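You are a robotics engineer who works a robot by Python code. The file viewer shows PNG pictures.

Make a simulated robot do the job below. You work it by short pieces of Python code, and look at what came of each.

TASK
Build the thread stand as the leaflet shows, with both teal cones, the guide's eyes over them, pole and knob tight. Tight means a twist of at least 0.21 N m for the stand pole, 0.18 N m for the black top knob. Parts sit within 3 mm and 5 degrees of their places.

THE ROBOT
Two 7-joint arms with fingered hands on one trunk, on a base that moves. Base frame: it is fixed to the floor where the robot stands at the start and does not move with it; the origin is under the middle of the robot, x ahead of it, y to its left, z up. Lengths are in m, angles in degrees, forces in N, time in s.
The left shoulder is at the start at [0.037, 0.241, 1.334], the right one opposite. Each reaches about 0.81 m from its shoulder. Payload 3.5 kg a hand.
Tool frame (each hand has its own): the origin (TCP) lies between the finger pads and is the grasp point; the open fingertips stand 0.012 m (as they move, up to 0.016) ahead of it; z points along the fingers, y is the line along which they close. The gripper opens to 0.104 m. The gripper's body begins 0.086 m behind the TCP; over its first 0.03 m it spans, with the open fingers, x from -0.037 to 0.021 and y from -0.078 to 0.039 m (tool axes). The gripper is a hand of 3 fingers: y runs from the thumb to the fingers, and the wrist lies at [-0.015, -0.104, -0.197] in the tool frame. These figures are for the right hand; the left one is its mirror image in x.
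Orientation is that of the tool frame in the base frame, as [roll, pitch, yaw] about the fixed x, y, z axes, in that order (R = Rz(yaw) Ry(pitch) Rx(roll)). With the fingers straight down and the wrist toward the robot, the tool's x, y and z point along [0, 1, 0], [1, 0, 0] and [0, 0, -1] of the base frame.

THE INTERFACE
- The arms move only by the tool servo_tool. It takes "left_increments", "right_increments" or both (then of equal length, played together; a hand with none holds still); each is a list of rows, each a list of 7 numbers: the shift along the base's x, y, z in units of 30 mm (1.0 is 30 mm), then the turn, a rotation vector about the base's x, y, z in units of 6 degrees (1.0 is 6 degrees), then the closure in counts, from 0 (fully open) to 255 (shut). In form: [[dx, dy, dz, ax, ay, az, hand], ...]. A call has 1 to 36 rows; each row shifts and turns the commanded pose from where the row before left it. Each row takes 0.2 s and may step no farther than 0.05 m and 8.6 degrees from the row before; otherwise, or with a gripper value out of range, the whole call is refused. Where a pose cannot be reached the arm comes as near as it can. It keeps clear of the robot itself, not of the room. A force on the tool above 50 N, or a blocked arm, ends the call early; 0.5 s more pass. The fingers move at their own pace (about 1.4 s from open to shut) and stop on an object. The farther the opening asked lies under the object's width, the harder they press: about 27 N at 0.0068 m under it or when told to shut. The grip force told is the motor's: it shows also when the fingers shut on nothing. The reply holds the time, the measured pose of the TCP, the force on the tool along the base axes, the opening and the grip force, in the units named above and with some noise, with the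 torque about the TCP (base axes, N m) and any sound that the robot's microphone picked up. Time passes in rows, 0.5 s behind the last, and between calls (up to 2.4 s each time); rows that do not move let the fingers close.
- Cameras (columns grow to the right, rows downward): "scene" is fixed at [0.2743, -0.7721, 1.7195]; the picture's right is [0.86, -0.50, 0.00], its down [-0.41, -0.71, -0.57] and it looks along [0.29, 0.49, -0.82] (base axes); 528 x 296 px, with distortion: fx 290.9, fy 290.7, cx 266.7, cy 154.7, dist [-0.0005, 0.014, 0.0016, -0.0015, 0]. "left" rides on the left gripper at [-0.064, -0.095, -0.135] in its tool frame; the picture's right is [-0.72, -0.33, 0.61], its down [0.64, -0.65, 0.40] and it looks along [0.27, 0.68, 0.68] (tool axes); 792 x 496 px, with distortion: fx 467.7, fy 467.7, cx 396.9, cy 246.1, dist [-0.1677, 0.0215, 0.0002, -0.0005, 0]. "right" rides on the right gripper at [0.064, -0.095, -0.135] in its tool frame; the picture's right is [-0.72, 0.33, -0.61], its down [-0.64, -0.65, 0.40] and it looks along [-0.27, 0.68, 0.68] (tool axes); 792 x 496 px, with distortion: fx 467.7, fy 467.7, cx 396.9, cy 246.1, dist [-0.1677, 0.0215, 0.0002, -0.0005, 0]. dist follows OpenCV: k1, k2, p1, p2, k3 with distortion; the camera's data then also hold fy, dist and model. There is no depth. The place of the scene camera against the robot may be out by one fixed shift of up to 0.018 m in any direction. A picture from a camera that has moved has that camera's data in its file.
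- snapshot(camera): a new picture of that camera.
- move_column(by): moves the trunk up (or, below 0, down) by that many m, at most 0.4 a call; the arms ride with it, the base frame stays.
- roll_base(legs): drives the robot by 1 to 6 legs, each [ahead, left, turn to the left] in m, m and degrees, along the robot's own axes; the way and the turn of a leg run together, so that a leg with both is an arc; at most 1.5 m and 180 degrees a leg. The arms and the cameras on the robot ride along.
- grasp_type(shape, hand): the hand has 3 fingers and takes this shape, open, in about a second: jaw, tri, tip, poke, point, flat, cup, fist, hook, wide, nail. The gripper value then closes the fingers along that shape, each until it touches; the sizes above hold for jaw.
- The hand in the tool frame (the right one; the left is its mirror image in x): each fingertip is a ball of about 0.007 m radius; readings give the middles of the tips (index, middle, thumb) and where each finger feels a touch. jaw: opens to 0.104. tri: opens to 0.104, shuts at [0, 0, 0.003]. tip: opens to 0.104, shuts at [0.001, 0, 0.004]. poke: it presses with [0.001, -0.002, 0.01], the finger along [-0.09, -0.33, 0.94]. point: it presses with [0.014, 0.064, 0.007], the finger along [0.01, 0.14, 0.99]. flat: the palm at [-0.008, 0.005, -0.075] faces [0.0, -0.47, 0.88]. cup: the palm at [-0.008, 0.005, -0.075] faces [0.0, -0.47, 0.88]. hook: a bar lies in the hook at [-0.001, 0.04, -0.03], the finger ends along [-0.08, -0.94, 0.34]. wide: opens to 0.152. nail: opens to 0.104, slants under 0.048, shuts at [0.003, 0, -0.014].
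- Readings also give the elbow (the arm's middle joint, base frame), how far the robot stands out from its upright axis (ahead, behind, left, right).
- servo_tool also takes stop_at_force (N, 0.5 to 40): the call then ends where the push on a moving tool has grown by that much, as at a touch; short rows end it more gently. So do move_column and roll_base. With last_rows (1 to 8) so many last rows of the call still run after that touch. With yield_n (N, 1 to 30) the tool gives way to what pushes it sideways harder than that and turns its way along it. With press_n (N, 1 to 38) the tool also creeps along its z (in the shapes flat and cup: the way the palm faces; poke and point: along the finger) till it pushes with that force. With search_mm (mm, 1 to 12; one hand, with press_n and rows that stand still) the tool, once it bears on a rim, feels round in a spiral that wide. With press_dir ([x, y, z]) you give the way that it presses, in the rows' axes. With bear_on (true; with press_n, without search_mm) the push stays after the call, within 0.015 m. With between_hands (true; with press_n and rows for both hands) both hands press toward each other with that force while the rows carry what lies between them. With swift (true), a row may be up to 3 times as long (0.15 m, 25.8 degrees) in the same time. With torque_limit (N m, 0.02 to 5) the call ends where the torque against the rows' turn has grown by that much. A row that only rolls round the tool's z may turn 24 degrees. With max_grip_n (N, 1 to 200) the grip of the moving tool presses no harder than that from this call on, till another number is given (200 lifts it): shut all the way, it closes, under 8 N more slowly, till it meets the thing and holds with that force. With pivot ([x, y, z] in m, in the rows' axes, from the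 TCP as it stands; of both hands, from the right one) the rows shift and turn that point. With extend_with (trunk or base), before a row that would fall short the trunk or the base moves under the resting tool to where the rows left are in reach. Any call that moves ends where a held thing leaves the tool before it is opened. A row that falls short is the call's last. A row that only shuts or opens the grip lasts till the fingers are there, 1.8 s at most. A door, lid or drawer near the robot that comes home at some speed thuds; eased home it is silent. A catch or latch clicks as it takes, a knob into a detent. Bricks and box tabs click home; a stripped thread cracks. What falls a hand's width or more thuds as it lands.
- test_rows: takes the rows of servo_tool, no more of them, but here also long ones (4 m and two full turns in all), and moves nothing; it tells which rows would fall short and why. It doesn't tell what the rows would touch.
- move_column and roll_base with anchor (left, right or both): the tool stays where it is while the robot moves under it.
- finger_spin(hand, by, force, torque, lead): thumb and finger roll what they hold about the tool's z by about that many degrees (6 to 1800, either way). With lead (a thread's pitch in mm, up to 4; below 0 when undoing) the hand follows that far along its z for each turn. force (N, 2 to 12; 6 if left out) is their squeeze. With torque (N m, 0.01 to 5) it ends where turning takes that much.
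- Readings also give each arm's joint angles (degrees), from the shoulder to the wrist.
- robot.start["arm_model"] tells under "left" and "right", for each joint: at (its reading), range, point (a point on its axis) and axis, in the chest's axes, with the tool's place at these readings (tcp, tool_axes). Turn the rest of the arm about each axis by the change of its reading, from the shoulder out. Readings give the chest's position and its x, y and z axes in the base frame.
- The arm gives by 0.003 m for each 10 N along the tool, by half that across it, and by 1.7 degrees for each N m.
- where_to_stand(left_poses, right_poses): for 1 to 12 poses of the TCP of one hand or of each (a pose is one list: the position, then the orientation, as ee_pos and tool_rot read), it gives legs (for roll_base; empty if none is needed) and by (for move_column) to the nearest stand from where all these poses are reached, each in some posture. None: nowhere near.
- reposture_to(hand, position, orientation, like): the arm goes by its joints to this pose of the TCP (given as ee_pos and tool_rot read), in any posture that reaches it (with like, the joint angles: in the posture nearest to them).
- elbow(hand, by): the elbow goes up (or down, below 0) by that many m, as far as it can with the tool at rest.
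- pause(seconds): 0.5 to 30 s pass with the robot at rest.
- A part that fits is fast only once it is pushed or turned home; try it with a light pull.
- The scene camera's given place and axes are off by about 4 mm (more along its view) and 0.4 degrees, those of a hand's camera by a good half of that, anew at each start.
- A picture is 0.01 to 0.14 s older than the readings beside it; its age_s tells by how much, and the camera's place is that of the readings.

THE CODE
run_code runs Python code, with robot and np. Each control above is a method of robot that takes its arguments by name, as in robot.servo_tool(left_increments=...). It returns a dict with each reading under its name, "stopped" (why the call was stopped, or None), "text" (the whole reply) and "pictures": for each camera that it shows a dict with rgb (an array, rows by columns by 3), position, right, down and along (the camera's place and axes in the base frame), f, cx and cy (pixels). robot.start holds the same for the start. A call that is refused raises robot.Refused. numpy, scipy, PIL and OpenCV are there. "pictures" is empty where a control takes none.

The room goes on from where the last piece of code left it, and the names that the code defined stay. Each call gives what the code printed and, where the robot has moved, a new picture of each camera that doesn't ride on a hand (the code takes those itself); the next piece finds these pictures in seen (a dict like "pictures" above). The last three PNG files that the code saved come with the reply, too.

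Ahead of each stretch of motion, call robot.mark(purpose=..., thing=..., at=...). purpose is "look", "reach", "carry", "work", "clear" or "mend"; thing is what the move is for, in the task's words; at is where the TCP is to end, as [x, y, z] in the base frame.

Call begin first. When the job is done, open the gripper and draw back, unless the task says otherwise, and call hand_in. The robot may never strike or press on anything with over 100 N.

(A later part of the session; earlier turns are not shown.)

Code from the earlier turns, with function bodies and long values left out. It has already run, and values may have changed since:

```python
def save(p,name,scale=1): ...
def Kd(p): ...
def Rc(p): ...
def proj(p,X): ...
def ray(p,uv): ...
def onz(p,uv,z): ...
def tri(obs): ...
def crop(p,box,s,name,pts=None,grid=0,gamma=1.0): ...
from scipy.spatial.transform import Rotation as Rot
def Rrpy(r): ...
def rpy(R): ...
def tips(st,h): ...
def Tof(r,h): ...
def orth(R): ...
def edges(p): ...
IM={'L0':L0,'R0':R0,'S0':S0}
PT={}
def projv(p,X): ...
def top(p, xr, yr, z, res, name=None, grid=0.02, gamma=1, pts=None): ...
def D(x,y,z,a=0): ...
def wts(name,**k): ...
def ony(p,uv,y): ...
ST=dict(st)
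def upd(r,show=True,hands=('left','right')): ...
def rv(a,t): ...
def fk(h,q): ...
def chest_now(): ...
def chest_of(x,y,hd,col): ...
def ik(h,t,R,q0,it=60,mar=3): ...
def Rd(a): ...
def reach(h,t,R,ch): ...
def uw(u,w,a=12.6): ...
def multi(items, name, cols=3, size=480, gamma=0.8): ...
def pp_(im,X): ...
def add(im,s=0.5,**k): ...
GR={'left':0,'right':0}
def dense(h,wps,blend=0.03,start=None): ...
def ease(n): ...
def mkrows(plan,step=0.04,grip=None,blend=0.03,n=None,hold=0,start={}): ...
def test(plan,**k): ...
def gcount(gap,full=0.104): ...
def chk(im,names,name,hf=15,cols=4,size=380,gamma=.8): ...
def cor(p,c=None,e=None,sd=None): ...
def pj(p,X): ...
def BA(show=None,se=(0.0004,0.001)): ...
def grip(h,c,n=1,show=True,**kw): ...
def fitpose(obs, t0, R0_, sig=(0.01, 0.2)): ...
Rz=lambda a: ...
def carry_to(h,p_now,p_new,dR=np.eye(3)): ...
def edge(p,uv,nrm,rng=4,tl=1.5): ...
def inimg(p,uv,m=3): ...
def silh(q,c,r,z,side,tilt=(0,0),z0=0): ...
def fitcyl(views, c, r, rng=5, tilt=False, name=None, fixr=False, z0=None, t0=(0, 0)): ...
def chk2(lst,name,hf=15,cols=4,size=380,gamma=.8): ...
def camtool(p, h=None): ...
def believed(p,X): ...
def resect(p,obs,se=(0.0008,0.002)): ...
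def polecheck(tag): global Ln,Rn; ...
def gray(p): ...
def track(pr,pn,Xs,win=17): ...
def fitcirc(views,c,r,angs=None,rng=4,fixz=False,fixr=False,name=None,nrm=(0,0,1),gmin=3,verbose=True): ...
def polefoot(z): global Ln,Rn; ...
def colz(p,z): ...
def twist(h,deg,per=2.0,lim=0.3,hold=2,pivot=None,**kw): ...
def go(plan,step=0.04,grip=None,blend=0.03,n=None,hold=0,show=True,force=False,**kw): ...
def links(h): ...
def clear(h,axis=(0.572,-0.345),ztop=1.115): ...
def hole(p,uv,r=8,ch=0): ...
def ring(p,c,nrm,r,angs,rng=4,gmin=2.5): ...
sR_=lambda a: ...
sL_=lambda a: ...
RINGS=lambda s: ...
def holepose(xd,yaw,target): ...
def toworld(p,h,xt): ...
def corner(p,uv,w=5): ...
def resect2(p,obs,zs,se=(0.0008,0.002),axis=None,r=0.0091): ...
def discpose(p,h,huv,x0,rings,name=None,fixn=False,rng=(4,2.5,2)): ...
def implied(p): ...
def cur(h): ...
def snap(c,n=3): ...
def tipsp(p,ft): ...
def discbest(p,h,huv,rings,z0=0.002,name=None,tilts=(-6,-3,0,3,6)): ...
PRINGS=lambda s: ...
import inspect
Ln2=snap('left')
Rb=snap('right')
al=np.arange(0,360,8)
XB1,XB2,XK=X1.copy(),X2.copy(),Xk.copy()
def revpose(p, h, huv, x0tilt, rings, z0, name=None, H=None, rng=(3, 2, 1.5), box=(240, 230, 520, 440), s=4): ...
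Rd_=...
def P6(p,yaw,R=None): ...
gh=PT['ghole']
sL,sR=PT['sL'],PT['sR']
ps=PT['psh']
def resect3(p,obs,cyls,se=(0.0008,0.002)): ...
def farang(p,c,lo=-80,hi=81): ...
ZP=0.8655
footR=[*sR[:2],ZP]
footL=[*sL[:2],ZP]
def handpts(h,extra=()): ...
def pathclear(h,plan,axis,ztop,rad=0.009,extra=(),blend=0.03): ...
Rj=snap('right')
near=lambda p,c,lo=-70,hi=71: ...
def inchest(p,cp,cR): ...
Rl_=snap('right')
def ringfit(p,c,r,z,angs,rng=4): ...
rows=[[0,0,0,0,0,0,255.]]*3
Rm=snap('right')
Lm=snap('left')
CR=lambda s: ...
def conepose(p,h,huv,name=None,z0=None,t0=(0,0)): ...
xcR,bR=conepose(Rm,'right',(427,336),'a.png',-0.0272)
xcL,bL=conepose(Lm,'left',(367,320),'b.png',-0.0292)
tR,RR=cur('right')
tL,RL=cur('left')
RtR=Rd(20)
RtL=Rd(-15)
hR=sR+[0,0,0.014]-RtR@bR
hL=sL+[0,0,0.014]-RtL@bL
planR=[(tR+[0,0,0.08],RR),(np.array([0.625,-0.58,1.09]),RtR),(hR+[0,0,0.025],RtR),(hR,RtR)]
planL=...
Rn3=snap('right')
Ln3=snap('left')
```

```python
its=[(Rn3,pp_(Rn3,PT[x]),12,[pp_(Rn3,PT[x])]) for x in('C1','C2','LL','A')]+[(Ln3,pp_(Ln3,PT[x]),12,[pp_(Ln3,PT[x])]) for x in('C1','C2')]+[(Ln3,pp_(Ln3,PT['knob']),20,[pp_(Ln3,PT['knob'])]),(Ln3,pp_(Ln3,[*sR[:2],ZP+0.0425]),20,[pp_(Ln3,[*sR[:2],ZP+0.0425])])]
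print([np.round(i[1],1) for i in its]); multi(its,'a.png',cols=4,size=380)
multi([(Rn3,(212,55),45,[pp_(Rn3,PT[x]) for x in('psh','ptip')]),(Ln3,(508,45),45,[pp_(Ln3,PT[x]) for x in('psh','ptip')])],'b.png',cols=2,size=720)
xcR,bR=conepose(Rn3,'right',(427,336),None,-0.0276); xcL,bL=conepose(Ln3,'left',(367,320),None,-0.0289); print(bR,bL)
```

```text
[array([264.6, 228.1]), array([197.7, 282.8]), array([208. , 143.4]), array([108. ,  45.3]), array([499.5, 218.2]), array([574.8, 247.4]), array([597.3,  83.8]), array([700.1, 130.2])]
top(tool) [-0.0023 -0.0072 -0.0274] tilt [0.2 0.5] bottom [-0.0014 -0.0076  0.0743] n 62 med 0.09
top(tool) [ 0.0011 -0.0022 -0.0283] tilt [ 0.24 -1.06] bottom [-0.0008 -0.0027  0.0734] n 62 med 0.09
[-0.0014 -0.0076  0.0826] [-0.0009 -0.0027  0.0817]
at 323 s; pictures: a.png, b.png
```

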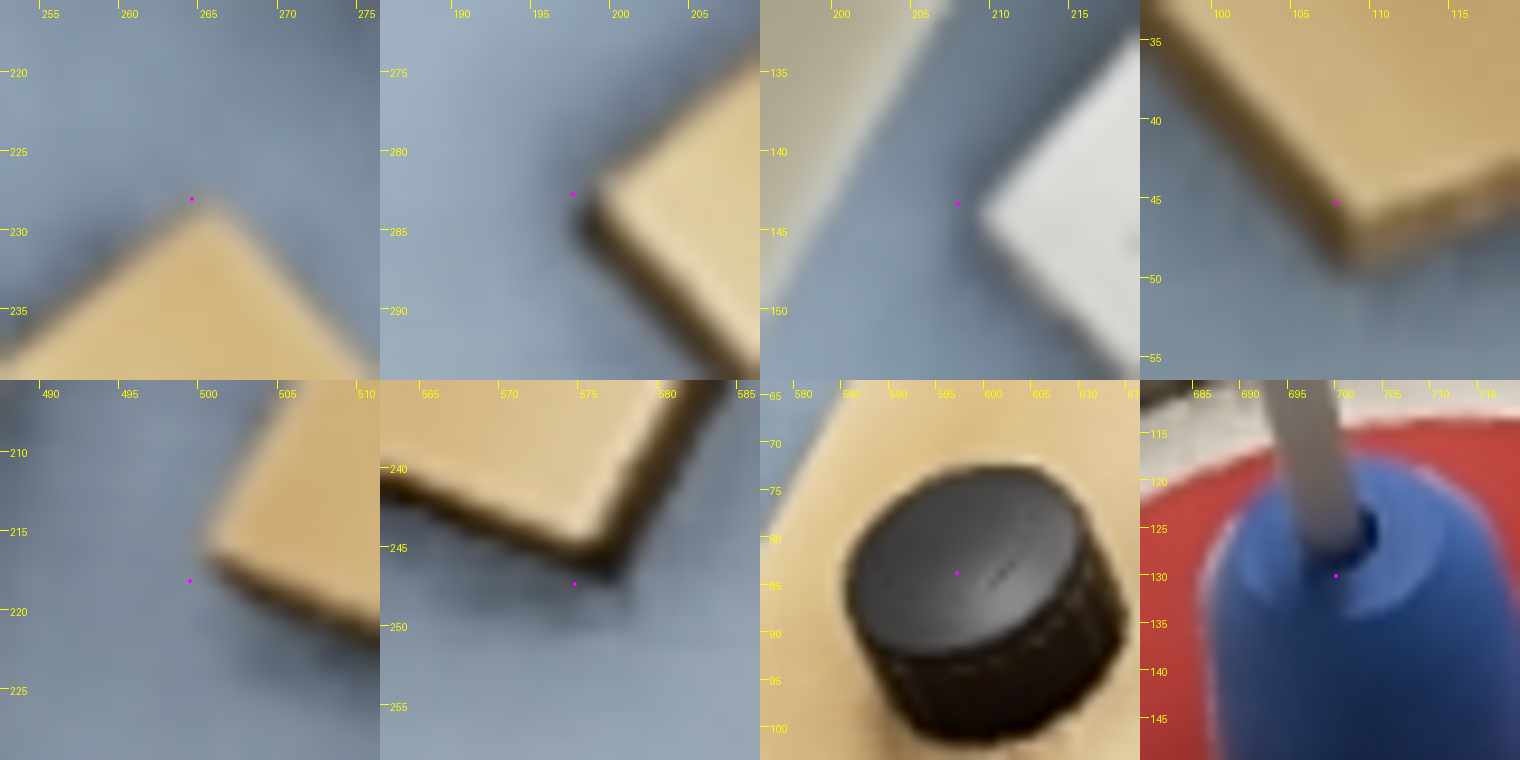

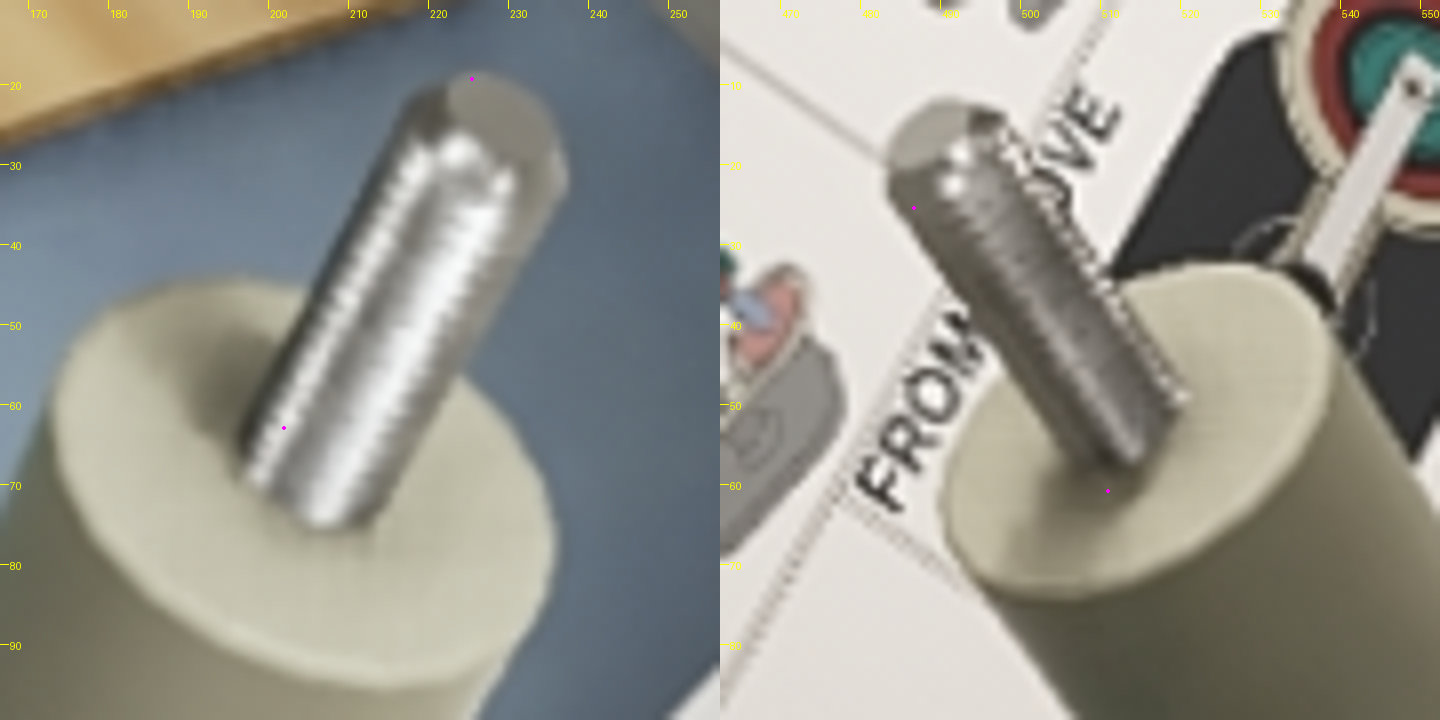

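```python
resect3(Rn3,[('C1',(265.6,228.2)),('C2',(198.9,282.6)),('LL',(209.3,144.0)),('A',(109.7,47.0)),('psh',(204.3,70.0)),('ptip',(229.0,24.8))],[(ps[:2],0.0091,np.arange(0.88,1.09,0.03),0.5,7)],se=(0.003,0.004))
resect3(Ln3,[('C1',(500.4,216.1)),('C2',(575.9,245.0)),('knob',(598.1,82.6)),([*sR[:2],ZP+0.0425],(700.7,126.0)),('psh',(514.6,53.2)),('ptip',(489.0,16.2))],[(ps[:2],0.0091,np.arange(0.88,1.09,0.03),0.5,9)],se=(0.003,0.004))
print(tri([(cor(Rn3),(204.3,70.0)),(cor(Ln3),(514.6,53.2))]),tri([(cor(Rn3),(229.0,24.8)),(cor(Ln3),(489.0,16.2))]))
fitcirc([(Rn3,near(Rn3,footR,-60,61))],footR,0.0135,rng=3,fixz=True,fixr=True)
fitcirc([(Ln3,near(Ln3,footL,-60,61))],footL,0.0135,rng=3,fixz=True,fixr=True)
wR=toworld(Rn3,'right',bR); wL=toworld(Ln3,'left',bL); dR=sR-wR; dL=sL-wL; print(wR,dR,wL,dL)
print(toworld(Rn3,'right',xcR[:3]),toworld(Ln3,'left',xcL[:3]))
```

```text
resect [-0.1  1.9  0.9] [-0.06  0.14 -0.04] [ 0.4  0.5  0.4  0.9 -0.   0.  -0.5 -1.   0.8 -1.2 -0.4  1.1] edges 16 [ 0.  -1.3  2.3 -1.2  0.3 -1.2  0.4 -0.2 -0.2  0.1  0.1 -0.   0.3 -1.3  0.6 -1.1]
resect [-0.5  3.  -1.2] [-0.09 -0.04 -0.03] [-0.2  0.1 -0.2  0.1 -0.1 -0.7  0.6  0.6 -1.1 -0.5  0.4  0.6] edges 16 [ 0.5 -0.7  0.7  1.2  9.5 -0.9  0.2 -0.1  0.3 -0.4  0.4 -0.4  0.3 -0.2  0.6 -1. ]
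(array([ 0.5715, -0.3433,  1.0964]), [[-0.0, 0.0], [-0.0, -0.0]]) (array([ 0.5717, -0.3433,  1.1145]), [[-0.1, 0.1], [-0.1, -0.1]])
circle [ 0.5925 -0.4463  0.8655] r 0.0135 n 25 med 0.08
circle [ 0.5519 -0.2409  0.8655] r 0.0135 n 25 med 0.07
[ 0.591  -0.4462  0.9802] [ 0.0002 -0.0002 -0.0139] [ 0.5531 -0.2414  0.9797] [-0.0009  0.0011 -0.0134]
[ 0.5914 -0.4468  1.0902] [ 0.5547 -0.2393  1.0897]
at 323 s; pictures: none, as the robot has not moved
```

```python
tR,RR=cur('right'); tL,RL=cur('left')
def upright(R,x): 
    a=R@Rot.from_rotvec([x[3],x[4],0]).as_matrix()@[0,0,1.]; v=np.cross(a,[0,0,-1.]); return Rot.from_rotvec(v).as_matrix()@R
RR2=upright(RR,xcR); RL2=upright(RL,xcL)
pR=tR+RR@bR+[dR[0]+0.0004,dR[1],0]-RR2@bR; pL=tL+RL@bL+[dL[0],dL[1]-0.0003,0]-RL2@bL
zR=wR[2]-ZP; zL=wL[2]-ZP; print(pR,pL,zR,zL)
robot.mark(purpose='carry',thing='both teal cones onto the holders',at=[float(pL[0]),float(pL[1]),float(pL[2]-zL)])
r=go({'right':[(pR+[0,0,-0.012],RR2),(pR+[0,0,-zR-0.001],RR2)],'left':[(pL+[0,0,-0.012],RL2),(pL+[0,0,-zL-0.001],RL2)]},step=0.0055,blend=0.003,stop_at_force=4.5)
print(cur('right')[0]-pR,cur('left')[0]-pL,clear('right'),clear('left'))
Ro3=snap('right'); Lo3=snap('left')
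crop(Ro3,(0,0,792,496),1.5,'a.png',grid=50,gamma=.8); crop(Lo3,(0,0,792,496),1.5,'b.png',grid=50,gamma=.8)
```

```text
[ 0.5984 -0.4435  1.0621] [ 0.5547 -0.2443  1.0626] 0.11471076369649669 0.11424235963073937
t 328.5 stopped stopped in row 23 (right hand): the force on the tool changed by as much as was asked; the commanded pose now lies on the row's line, as far along as the tool got
  ! left_touch: [[-0.0059, 0.0251, 0.0037], [0.0087, 0.0243, 0.0042], [-0.0009, -0.0301, 0.0025]]
  ! right_touch: [[0.0046, 0.0205, 0.0039], [-0.01, 0.0207, 0.0052], [0.0001, -0.0331, 0.0035]]
  right [0.5962, -0.4426, 0.9513] [179.9, 0.7, 109.7] F [0.2, 0.2, -0.9]  T [0.01, 0.0, 0.0] gap 0.0412 18.7 q [57.4, 81.1, -35.0, 135.4, 72.6, -71.0, 33.9] el [0.3136, -0.6888, 1.0898]
  left [0.5539, -0.241, 0.9504] [179.6, -1.4, 75.0] F [1.2, -0.1, -1.6]  T [-0.03, 0.01, 0.02] gap 0.0464 18.4 q [112.8, -0.3, -91.4, 114.2, 62.4, -91.3, 99.0] el [0.5357, 0.064, 1.1714]
[-0.0014  0.0016 -0.1131] [-0.0003  0.0018 -0.1139] (np.float64(0.139), array([ 0.5337, -0.4787,  1.1024])) (np.float64(0.158), array([ 0.4867, -0.2119,  1.1033]))
at 328 s; pictures: scene, a.png, b.png
```

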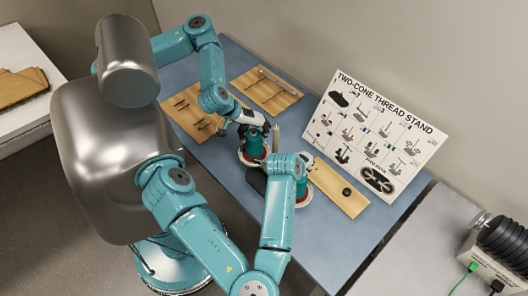

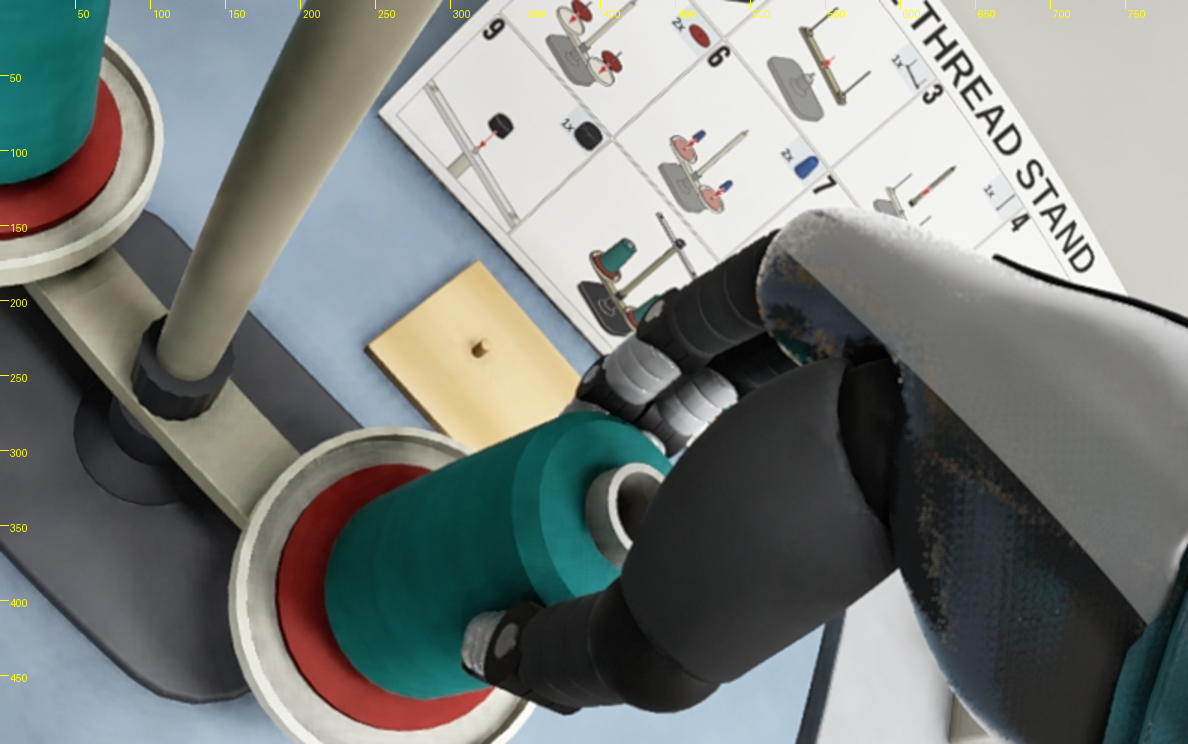

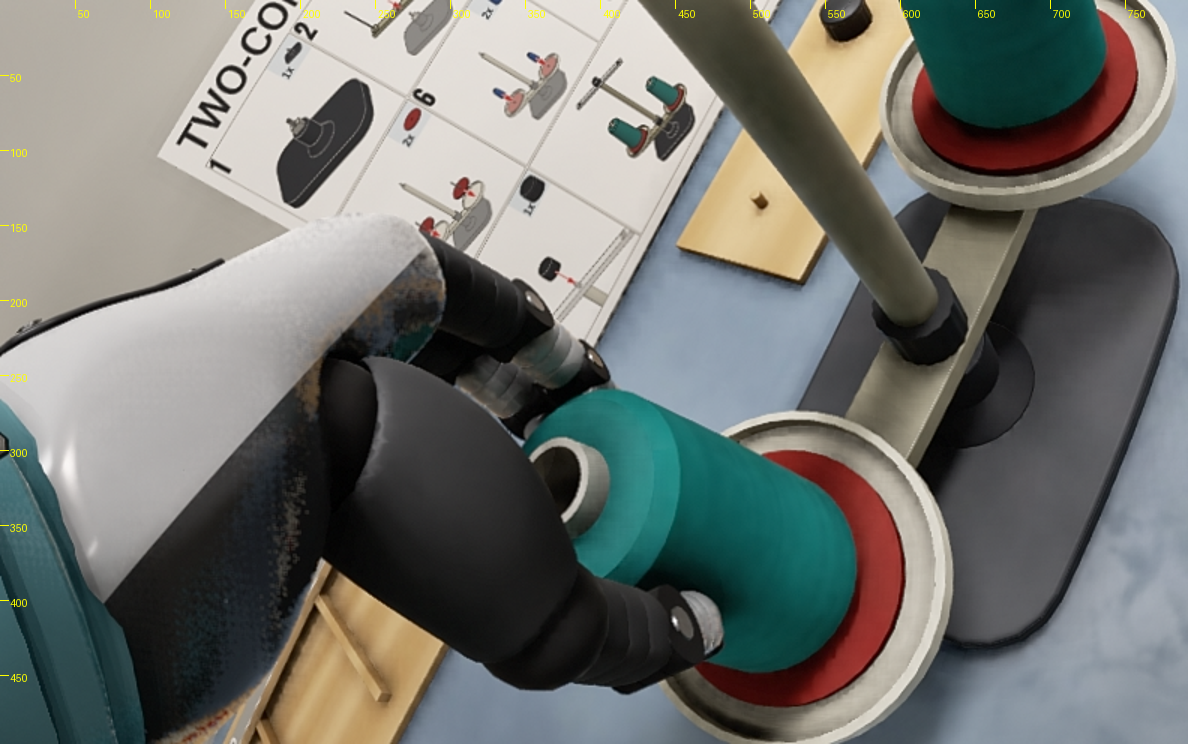

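```python
its=[(Ro3,pp_(Ro3,PT[x]),12,[pp_(Ro3,PT[x])]) for x in('C1','C2','LL')]+[(Lo3,pp_(Lo3,PT[x]),12,[pp_(Lo3,PT[x])]) for x in('C1','C2','UL')]
print([np.round(i[1],1) for i in its]); multi(its,'a.png',cols=3,size=380)
xcR,bR=conepose(Ro3,'right',(427,336),None,-0.0276); xcL,bL=conepose(Lo3,'left',(367,320),None,-0.0289)
Ro3['e']=Rn3['e']; Lo3['e']=Ln3['e']
print([np.round(pp_(Ro3,PT[x]),1) for x in('C1','C2','LL')],[np.round(pp_(Lo3,PT[x]),1) for x in('C1','C2','UL')])
print(toworld(Ro3,'right',bR)-sR,toworld(Lo3,'left',bL)-sL)
```

```text
[array([319.9, 172.6]), array([245.9, 229.3]), array([252.5,  73.5]), array([449.9, 163.8]), array([532.5, 187.9]), array([103.8, 103.9])]
top(tool) [-0.0021 -0.0059 -0.0275] tilt [1.32 0.47] bottom [-0.0012 -0.0083  0.0741] n 56 med 0.20
top(tool) [ 0.0011 -0.0022 -0.0282] tilt [ 0.26 -1.17] bottom [-0.0009 -0.0027  0.0735] n 62 med 0.08
[array([321.2, 173.6]), array([247.6, 230.7]), array([253.9,  74.5])] [array([450.6, 161.2]), array([533.5, 184.8]), array([104.3, 100.8])]
[-0.0021  0.0011 -0.099 ] [ 0.      0.0015 -0.1006]
at 328 s; pictures: a.png
```

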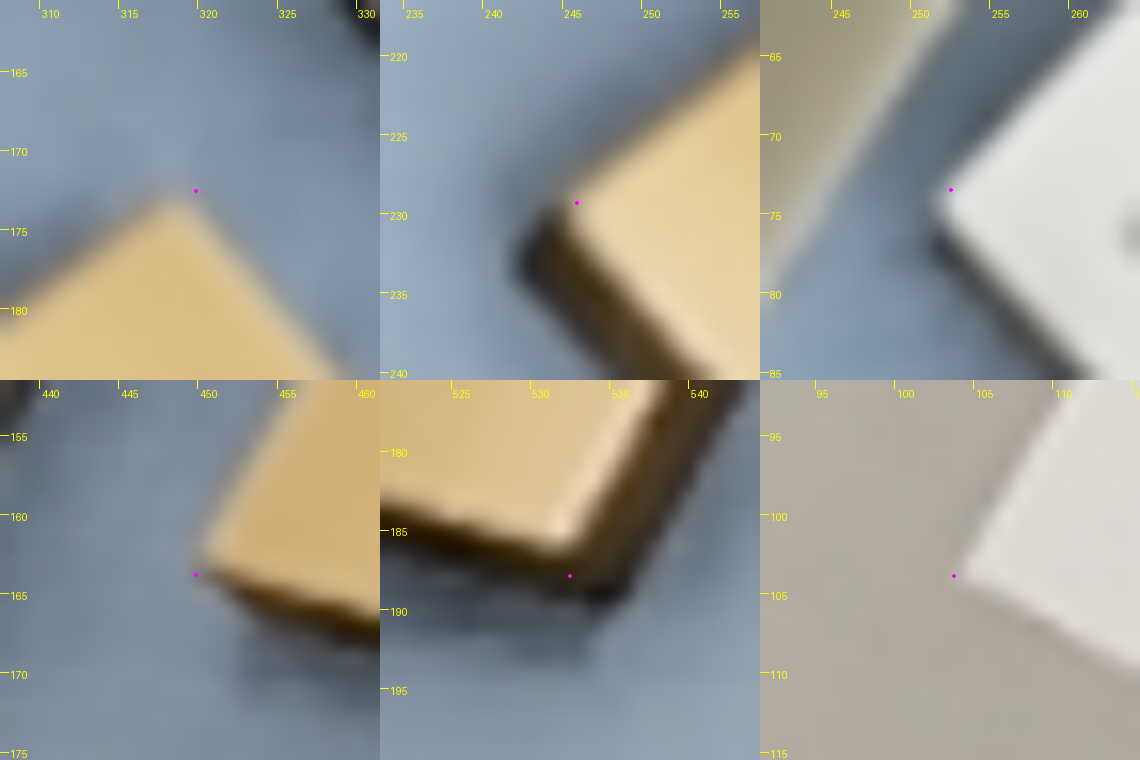

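```python
resect3(Ro3,[('C1',(318.5,172.7)),('C2',(244.9,229.6)),('LL',(251.5,74.3))],[(ps[:2],0.0091,np.arange(0.88,1.03,0.02),0.4,6)],se=(0.002,0.003))
resect3(Lo3,[('C1',(449.7,162.8)),('C2',(532.3,186.5)),('UL',(104.2,103.7))],[(ps[:2],0.0091,np.arange(0.88,1.03,0.02),0.4,6)],se=(0.002,0.003))
print('R foot',toworld(Ro3,'right',bR)-footR,'top',toworld(Ro3,'right',xcR[:3])-footR)
print('L foot',toworld(Lo3,'left',bL)-footL,'top',toworld(Lo3,'left',xcL[:3])-footL)
for c in (footR,footL):
    fitcirc([(Ro3,near(Ro3,c,-80,81)),(Lo3,near(Lo3,c,-80,81))],[c[0],c[1],ZP+0.0083],0.0331,rng=4,fixr=True)
    fitcirc([(Ro3,near(Ro3,c,-80,81)),(Lo3,near(Lo3,c,-80,81))],[c[0],c[1],ZP],0.044,rng=2,fixr=True)
```

```text
resect [ 1.2  1.1 -0. ] [-0.04  0.01 -0.15] [ 0.5  0.3  0.   0.7 -0.2 -0.6] edges 14 [ 0.4 -1.3  0.6 -1.3  0.9 -0.6  0.  -1.4  0.   0.3  0.3  0.2  0.4 -1.6]
resect [-0.   0.7 -0.2] [ 0.07  0.02 -0.06] [ 0.3  0.1  0.5  0.2 -0.5 -0.2] edges 14 [ 0.9 -0.5  0.6 -0.6  0.  -0.1  0.5 -1.1  0.5 -0.3  0.2 -0.4  0.4 -0.6]
R foot [-0.0003  0.0002  0.0011] top [0.0019 0.0015 0.111 ]
L foot [ 0.0003 -0.0002  0.0012] top [-0.0001 -0.0003  0.1112]
circle [ 0.5912 -0.4457  0.8754] r 0.0331 n 66 med 0.11
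circle [ 0.5914 -0.4445  0.8666] r 0.0440 n 66 med 0.61
circle [ 0.5522 -0.2405  0.8758] r 0.0331 n 48 med 0.10
circle [ 0.5523 -0.2409  0.8666] r 0.0440 n 48 med 0.41
at 328 s; pictures: none, as the robot has not moved
```

```python
robot.mark(purpose='clear',thing='both teal cones',at=[0.554,-0.242,1.02])
GR['left']=GR['right']=gcount(0.082,0.152)
rows=[[0,0,0,0,0,0,GR['left']]]
r=upd(robot.servo_tool(left_increments=rows,right_increments=rows))
Rp3=snap('right'); Lp3=snap('left'); Rp3['e']=Ro3['e']; Lp3['e']=Lo3['e']
xcR,bR=conepose(Rp3,'right',(427,336),'a.png',-0.0266); xcL,bL=conepose(Lp3,'left',(367,320),None,-0.0275)
print('R foot',toworld(Rp3,'right',bR)-footR,'top',toworld(Rp3,'right',xcR[:3])-footR)
print('L foot',toworld(Lp3,'left',bL)-footL,'top',toworld(Lp3,'left',xcL[:3])-footL)
multi([(Rj,(225,30),50,None),(Ln2,(305,75),80,None),(Lm,(330,465),50,None),(Ln3,(240,450),60,None)],'b.png',cols=2,size=640,gamma=.7)
print([(k,v['cam']) for k,v in IM.items()])
```

```text
t 330.1 stopped None
  left [0.554, -0.241, 0.9509] [179.6, -1.4, 75.1] F [-0.3, 0.5, -0.1] [0.21, -0.17, -0.52] T [-0.03, 0.0, 0.01] gap 0.0827 0.0 q [112.8, -0.3, -91.4, 114.2, 62.5, -91.3, 99.0] el [0.5364, 0.0607, 1.1696]
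  right [0.5962, -0.4426, 0.9513] [179.9, 0.7, 109.7] F [0.4, 0.3, 0.0] [-0.11, 0.09, -0.22] T [-0.02, 0.0, -0.03] gap 0.0813 0.1 q [57.4, 81.1, -35.0, 135.4, 72.5, -71.0, 33.9] el [0.3099, -0.6866, 1.0845]
top(tool) [-0.0025 -0.0079 -0.0273] tilt [0.14 0.67] bottom [-0.0013 -0.0082  0.0744] n 62 med 0.07
top(tool) [ 0.0007 -0.002  -0.0267] tilt [ 0.48 -1.3 ] bottom [-0.0016 -0.0028  0.075 ] n 62 med 0.08
R foot [-0.      0.0003  0.0008] top [0.0002 0.0004 0.1108]
L foot [ 0.     -0.0006  0.0001] top [ 0.0001 -0.0007  0.1101]
[('L0', 'left'), ('R0', 'right'), ('S0', 'scene'), ('L1', 'left'), ('R1', 'right'), ('L2', 'left'), ('L3', 'left'), ('R2', 'right'), ('R3', 'right'), ('L4', 'left'), ('L5', 'left'), ('L6', 'left'), ('R6', 'right'), ('L7', 'left'), ('R7', 'right'), ('L8', 'left'), ('R8', 'right'), ('L9', 'left'), ('R9', 'right'), ('L10', 'left'), ('R10', 'right'), ('L11', 'left'), ('R11', 'right'), ('L12', 'left'), ('R12', 'right'), ('R14', 'right'), ('L14', 'left'), ('L16', 'left'), ('R16', 'right'), ('L17', 'left'), ('R17', 'right'), ('R21', 'right'), ('L21', 'left'), ('Lb', 'left'), ('Rb', 'right'), ('S21', 'scene'), ('R22', 'right'), ('L26', 'left'), ('L27', 'left')]
at 330 s; pictures: scene, a.png, b.png
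```

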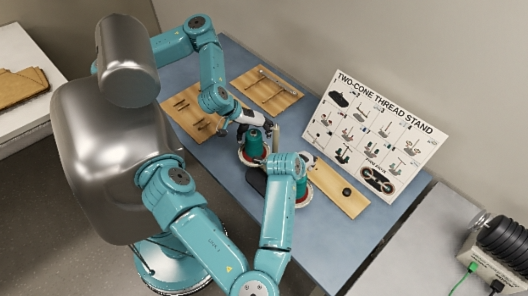

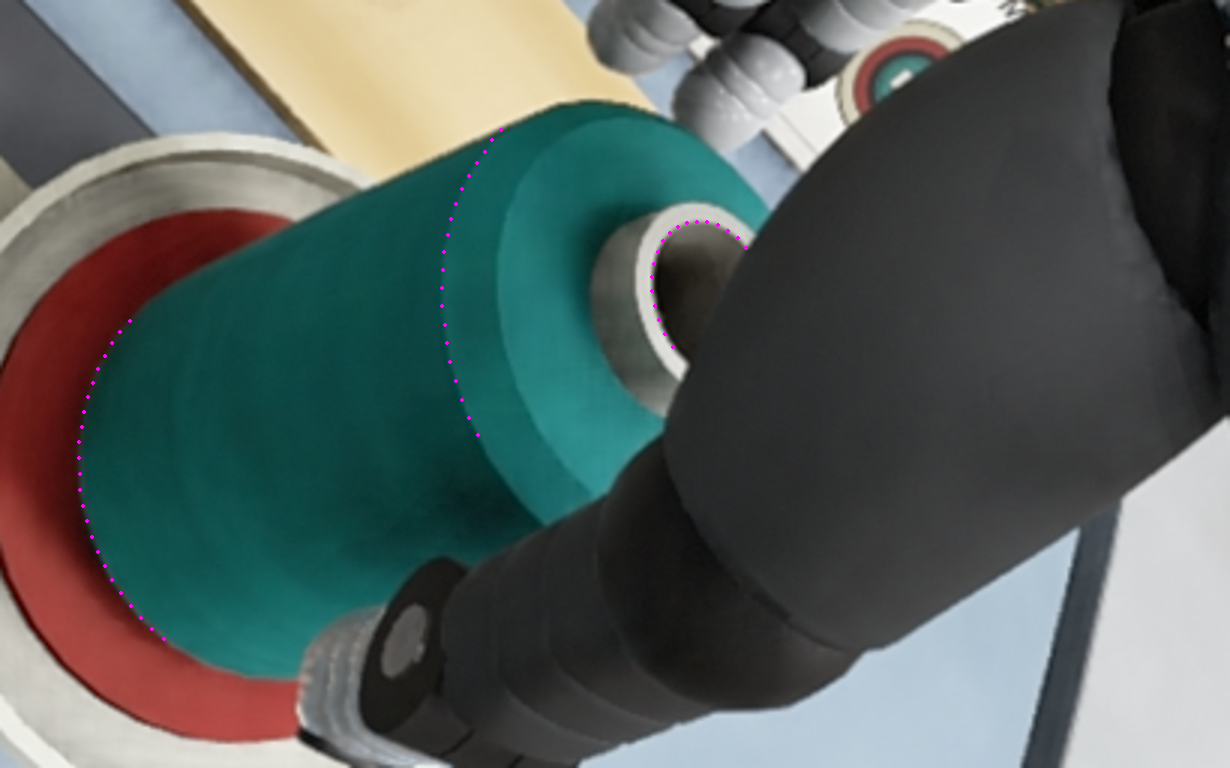

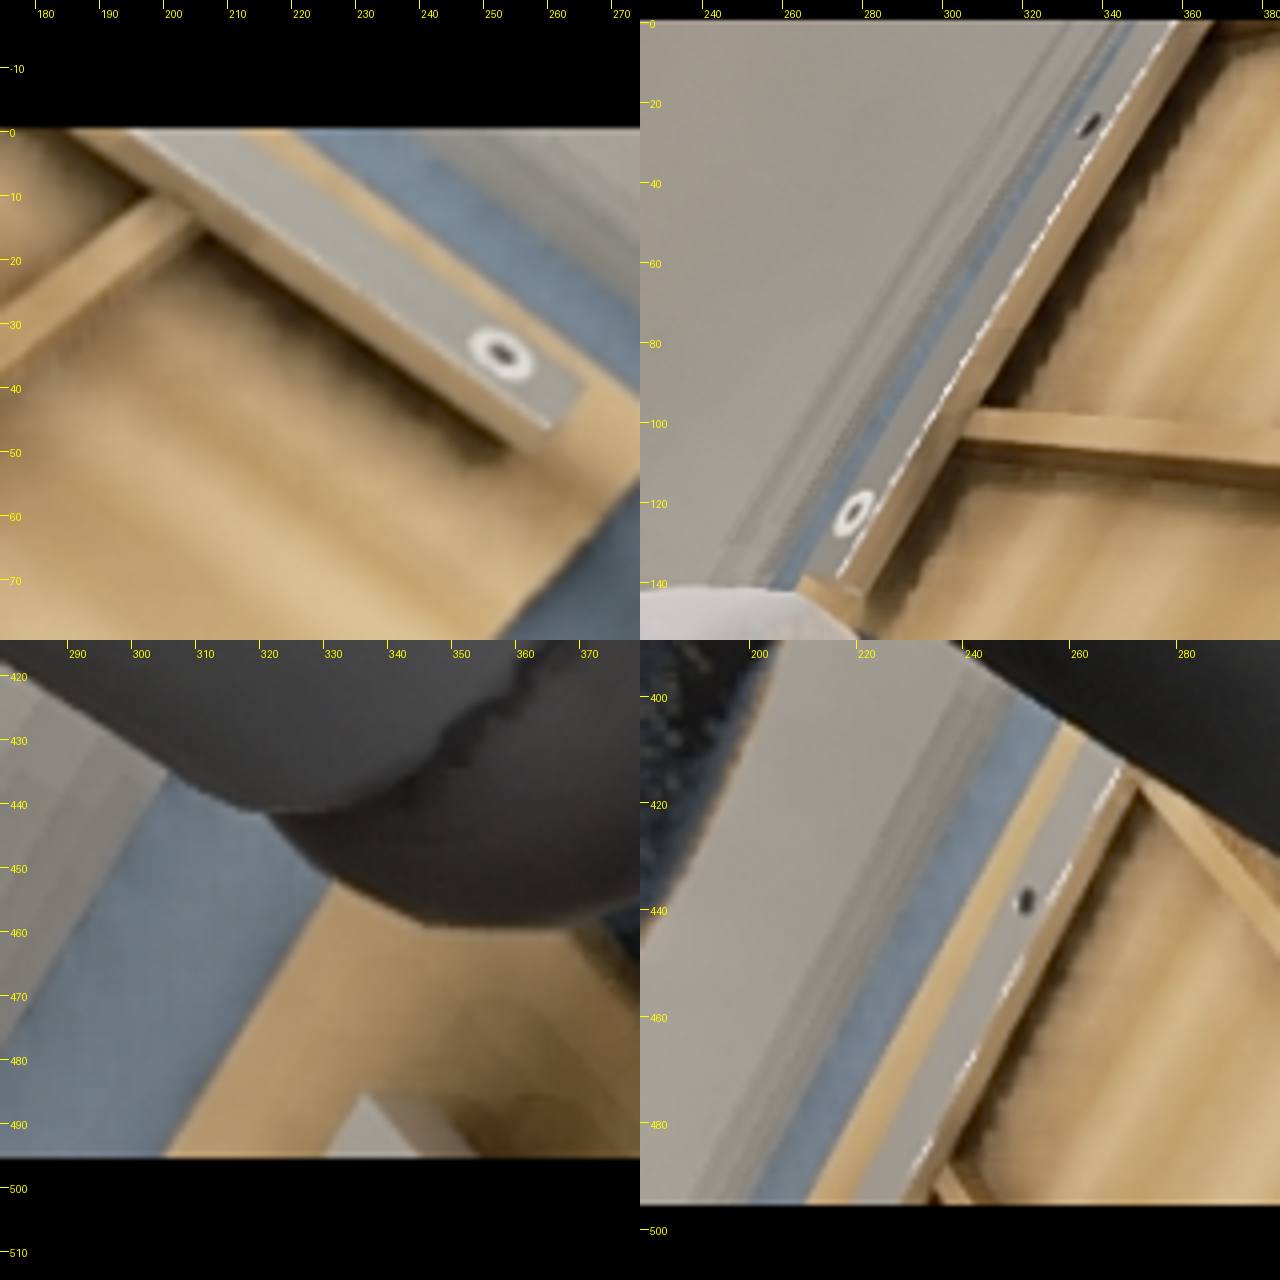

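```python
e1_,e2_=PT['eye1'],PT['eye2']; ax_=(e2_-e1_); ax_[2]=0; print(np.linalg.norm(ax_)); ax_/=np.linalg.norm(ax_); nx_=np.array([ax_[1],-ax_[0],0]); print('heading',np.degrees(np.arctan2(nx_[1],nx_[0])))
def bar(X): d=X-gh; return np.round([d@ax_,d@nx_,X[2]],4)
def onplane(q,uv,p0,n):
    v=ray(q,uv)[0]; return q['position']+v*((p0-q['position'])@n)/(v@n)
q=cor(Rj)
for uv in[(265.8,39),(260.5,46.5),(213,0),(196,0)]: print('top',bar(onz(q,uv,0.8061)))
for uv in[(257.5,50.5),(185.5,0),(198.5,9.7),(207,15.5)]: print('side',bar(onplane(q,uv,gh-0.009*nx_,nx_)))
q=cor(Ln2)
for uv in[(274,138.5),(280,144),(310,96),(305,103)]: print('side',bar(onplane(q,uv,gh-0.009*nx_,nx_)))
ch=(np.array(ST['chest position']),np.array(ST['chest axes']).T)
hd=np.degrees(np.arctan2(-(sL-sR)[0],(sL-sR)[1])); print('crossarm heading',hd); ax2=Rd(hd)[:,0]
for d in(0,0.015,0.025,0.035,0.045):
    print(d,[round(reach('left',np.array([ps[0],ps[1],z])+d*ax2,Rd(hd),ch)[0]*1000,1) for z in(1.10,1.135,1.16)],
      [robot.test_rows(**mkrows({'left':[(np.array([0.56,-0.2,1.15]),Rd(0)),(np.array([ps[0],ps[1],1.145])+d*ax2,Rd(hd)),(np.array([ps[0],ps[1],1.10])+d*ax2,Rd(hd))],'right':[(np.array([0.60,-0.45,1.05]),Rd(20)),(np.array([0.77,-0.52,0.95]),Rd(45))]}))['text'].split('\n')[0][:200]])
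```

```text
0.21011176200954185
heading 15.335782435120974
top [-0.1191  0.0078  0.8061]
top [-0.1201 -0.0095  0.8061]
top [-0.0461  0.0089  0.8061]
top [-0.0338 -0.0094  0.8061]
side [-0.1196 -0.009   0.7986]
side [-0.023  -0.009   0.7975]
side [-0.0407 -0.009   0.7969]
side [-0.052  -0.009   0.7971]
side [ 0.1194 -0.009   0.8065]
side [ 0.1203 -0.009   0.7993]
side [ 0.0706 -0.009   0.7978]
side [ 0.0784 -0.009   0.7984]
crossarm heading 10.707254925177999
0 [np.float64(19.6), np.float64(20.8), np.float64(22.6)] ['left hand would fall short: row 10, 11 (row 10: joint 2 at its end (1 is at the shoulder); short by 0.011 m and 1.0 degrees; no clear posture reaches the last pose from here; it does with the base -0.']
0.015 [np.float64(9.7), np.float64(10.9), np.float64(12.7)] ['every row is in reach']
0.025 [np.float64(3.1), np.float64(4.3), np.float64(6.1)] ['every row is in reach']
0.035 [np.float64(0.2), np.float64(0.3), np.float64(0.3)] ['every row is in reach']
0.045 [np.float64(0.2), np.float64(0.0), np.float64(0.1)] ['every row is in reach']
at 330 s; pictures: scene
```

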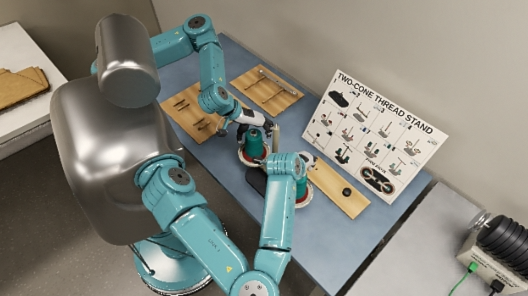

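```python
def go2(plan,late={},step=0.04,blend=0.03,hold=0,**kw):
    # late: hand -> (count, first row)  or (count, callable(cumulative shift))
    rows=mkrows(plan,step,None,blend,None,hold)
    for h,(c,f) in late.items():
        rr=rows[h+'_increments']; cum=np.cumsum(np.array(rr)[:,:3],0)*0.03; on=False
        for i,row in enumerate(rr):
            on=on or f(cum[i-1] if i else np.zeros(3))
            if on: row[6]=float(c)
    r=robot.test_rows(**rows)
    if 'every row is in reach' not in r['text']: print(r['text']); raise RuntimeError('not in reach')
    r=robot.servo_tool(**rows,**kw)
    for h,(c,f) in late.items(): GR[h]=c
    return upd(r,True,tuple(plan))
HB=15.3
tR,RR=cur('right'); tL,RL=cur('left')
gG=gh+0.04*ax_+[0.0015,-0.001,0]; gG[2]=0.806
gK=np.array([XK[0],XK[1],0.80])
planL=[(tL+[0,0,0.085],RL),(np.array([0.68,-0.07,1.03]),Rd(0)),(gG+[-0.02,-0.01,0.11],Rd(HB)),(gG+[0,0,0.045],Rd(HB))]
planR=[(tR+[0,0,0.085],RR),(np.array([0.70,-0.50,1.03]),Rd(38)),(gK+[0,0,0.15],Rd(45)),(gK+[0,0,0.07],Rd(45))]
print(pathclear('right',planR[1:]+[(gK,Rd(45))],sR,0.976,0.03,blend=0.02),pathclear('right',planR,ps,1.115,blend=0.02),pathclear('left',planL,ps,1.115,blend=0.02))
test({'left':planL+[(gG,Rd(HB))],'right':planR+[(gK,Rd(45))]},blend=0.02)
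```

```text
(np.float64(-0.012), array([ 0.597, -0.442,  0.949]), array([ 0.  , -0.03,  0.  ])) (np.float64(0.067), array([ 0.597, -0.442,  0.949]), array([-0.008,  0.01 , -0.095])) (np.float64(0.058), array([ 0.554, -0.242,  0.949]), array([ 0.  ,  0.05, -0.04]))
every row is in reach
left fingertips at the last pose, as now bent (base frame): [[0.897, 0.139, 0.804], [0.893, 0.155, 0.804], [0.802, 0.119, 0.805]]
right fingertips at the last pose, as now bent (base frame): [[0.802, -0.478, 0.796], [0.814, -0.491, 0.797], [0.738, -0.551, 0.797]]
at 330 s; pictures: scene
```

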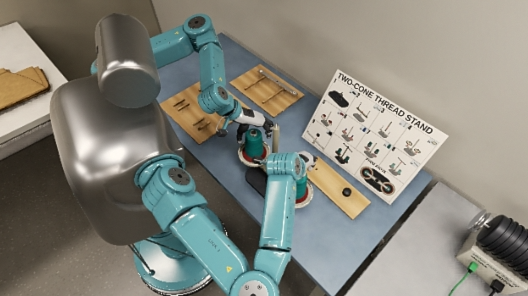

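```python
robot.mark(purpose='reach',thing='guide (right hand: black top knob)',at=[float(v) for v in gG])
r=go2({'left':planL,'right':planR},late={'left':(gcount(0.042,0.152),lambda c:c[2]>0.07)},blend=0.02)
print(clear('right',axis=sR[:2],ztop=0.976),clear('right'),clear('left'))
Lg=snap('left'); Rk_=snap('right')
crop(Lg,(0,0,792,496),1.6,'a.png',pts=[pp_(Lg,PT[n]) for n in('A','eye1','eye2','ghole')],grid=50,gamma=.8)
crop(Rk_,(0,0,792,496),1.6,'b.png',pts=[pp_(Rk_,PT[n]) for n in('C1','C2','knob')],grid=50,gamma=.8)
```

```text
t 334.1 stopped None
  left [0.8505, 0.1316, 0.8525] [-179.9, 0.2, 105.3] F [0.6, 0.2, -0.6]  T [-0.03, 0.01, -0.02] gap 0.0424 0.1 q [94.8, 35.4, -91.0, 68.6, 55.6, -60.2, 58.0] el [0.4999, 0.2411, 1.0836]
  right [0.7712, -0.5158, 0.8713] [179.9, -0.1, 135.2] F [-1.1, -0.6, 1.1]  T [-0.02, 0.01, -0.02] gap 0.0812 0.0 q [66.3, 49.3, -35.8, 69.7, 82.3, -74.8, -38.7] el [0.4344, -0.6087, 1.0133]
(np.float64(0.172), array([ 0.5917, -0.6036,  1.0448])) (np.float64(0.259), array([ 0.5721, -0.6041,  1.041 ])) (np.float64(0.496), array([0.7454, 0.1195, 1.0491]))
at 334 s; pictures: scene, a.png, b.png
```

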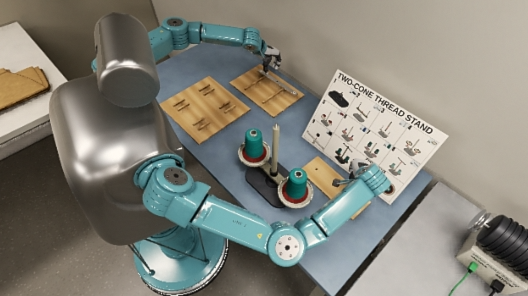

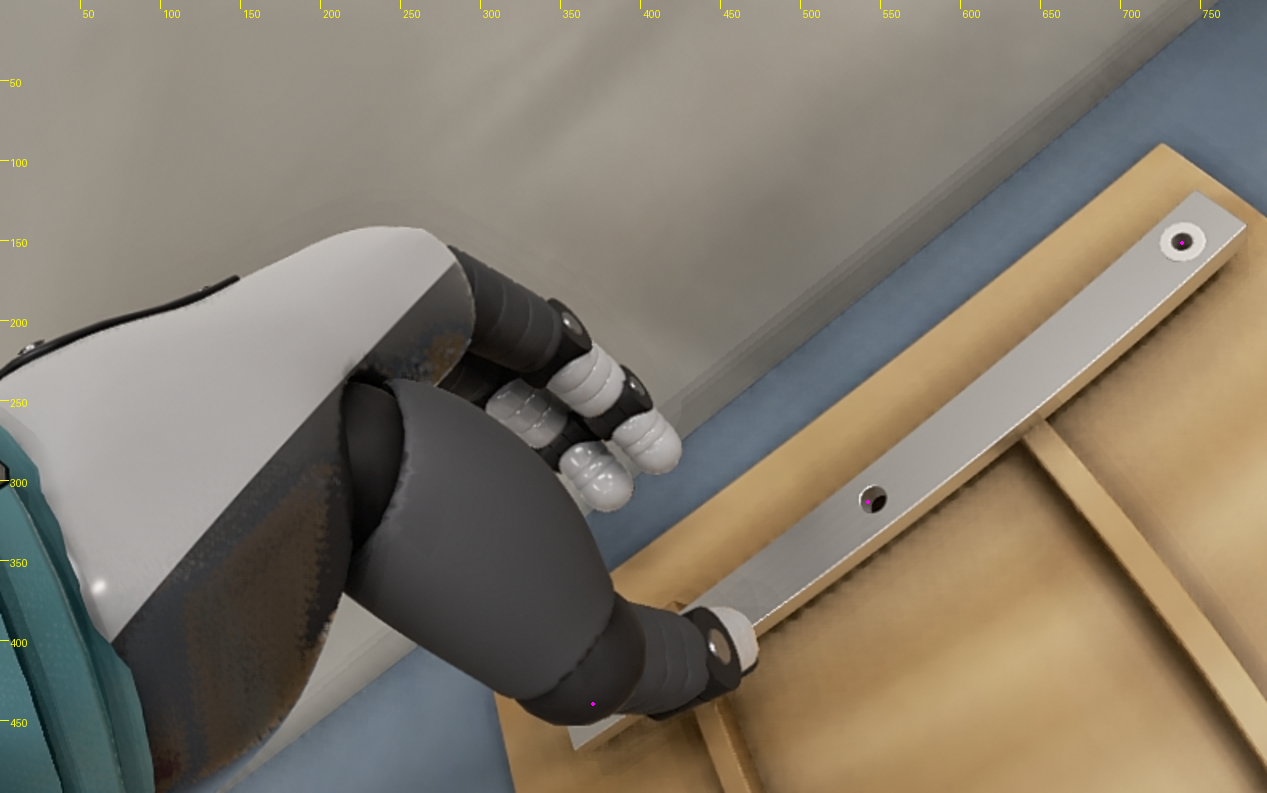

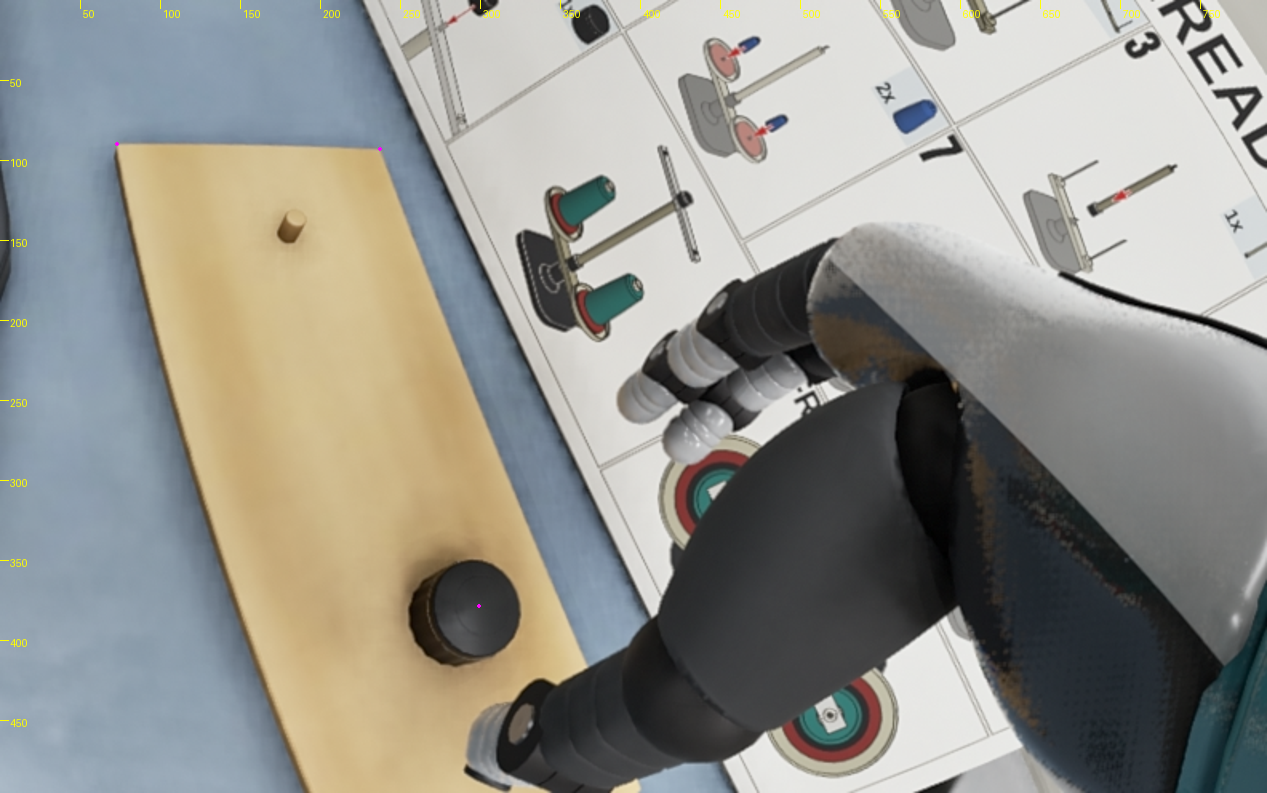

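```python
xg0=fitcirc([(Lg,al)],onz(cor(Lg),(545.3,311.5),0.8061),0.0035,rng=2.5,fixz=True,name='a.png')
xe0=fitcirc([(Lg,al)],onz(cor(Lg),(738.5,151),0.8061),0.006,rng=2.5,fixz=True)
xe1=fitcirc([(Lg,al)],onz(cor(Lg),(738.5,151),0.8061),0.003,rng=2.5,fixz=True)
dv=xg0[:3]-xe0[:3]; print('dist',np.linalg.norm(dv),'heading',np.degrees(np.arctan2(-dv[0],dv[1])))
multi([(Lg,(545,311),25,None),(Lg,(745,150),40,None),(Rk_,(290,382),45,None),(Rd_,(222,318),55,None),(Ln3,(600,87),22,None),(Rl_,(280,168),30,None)],'b.png',cols=3,size=480,gamma=.5)
kc=PT['knob']
xk_t=fitcirc([(Rk_,farang(Rk_,kc,-85,86)),(Rb,farang(Rb,kc,-85,86)),(Rd_,farang(Rd_,kc,-85,86)),(Rl_,farang(Rl_,kc,-85,86))],[kc[0],kc[1],0.803],0.0145,rng=4)
xk_b=fitcirc([(Rk_,near(Rk_,kc,-70,71)),(Rb,near(Rb,kc,-70,71)),(Rl_,near(Rl_,kc,-70,71))],[kc[0],kc[1],0.788],0.015,rng=4,name='c.png')
```

```text
circle [0.8583 0.0925 0.8061] r 0.0037 n 45 med 0.18
circle [ 0.8864 -0.0079  0.8061] r 0.0057 n 45 med 0.11
circle [ 0.8864 -0.0077  0.8061] r 0.0027 n 45 med 0.04
dist 0.10423609484491361 heading 15.633659104990317
circle [ 0.7736 -0.5162  0.8041] r 0.0142 n 140 med 0.48
circle [ 0.7729 -0.5163  0.7886] r 0.0151 n 87 med 0.41
at 334 s; pictures: a.png, b.png, c.png
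```

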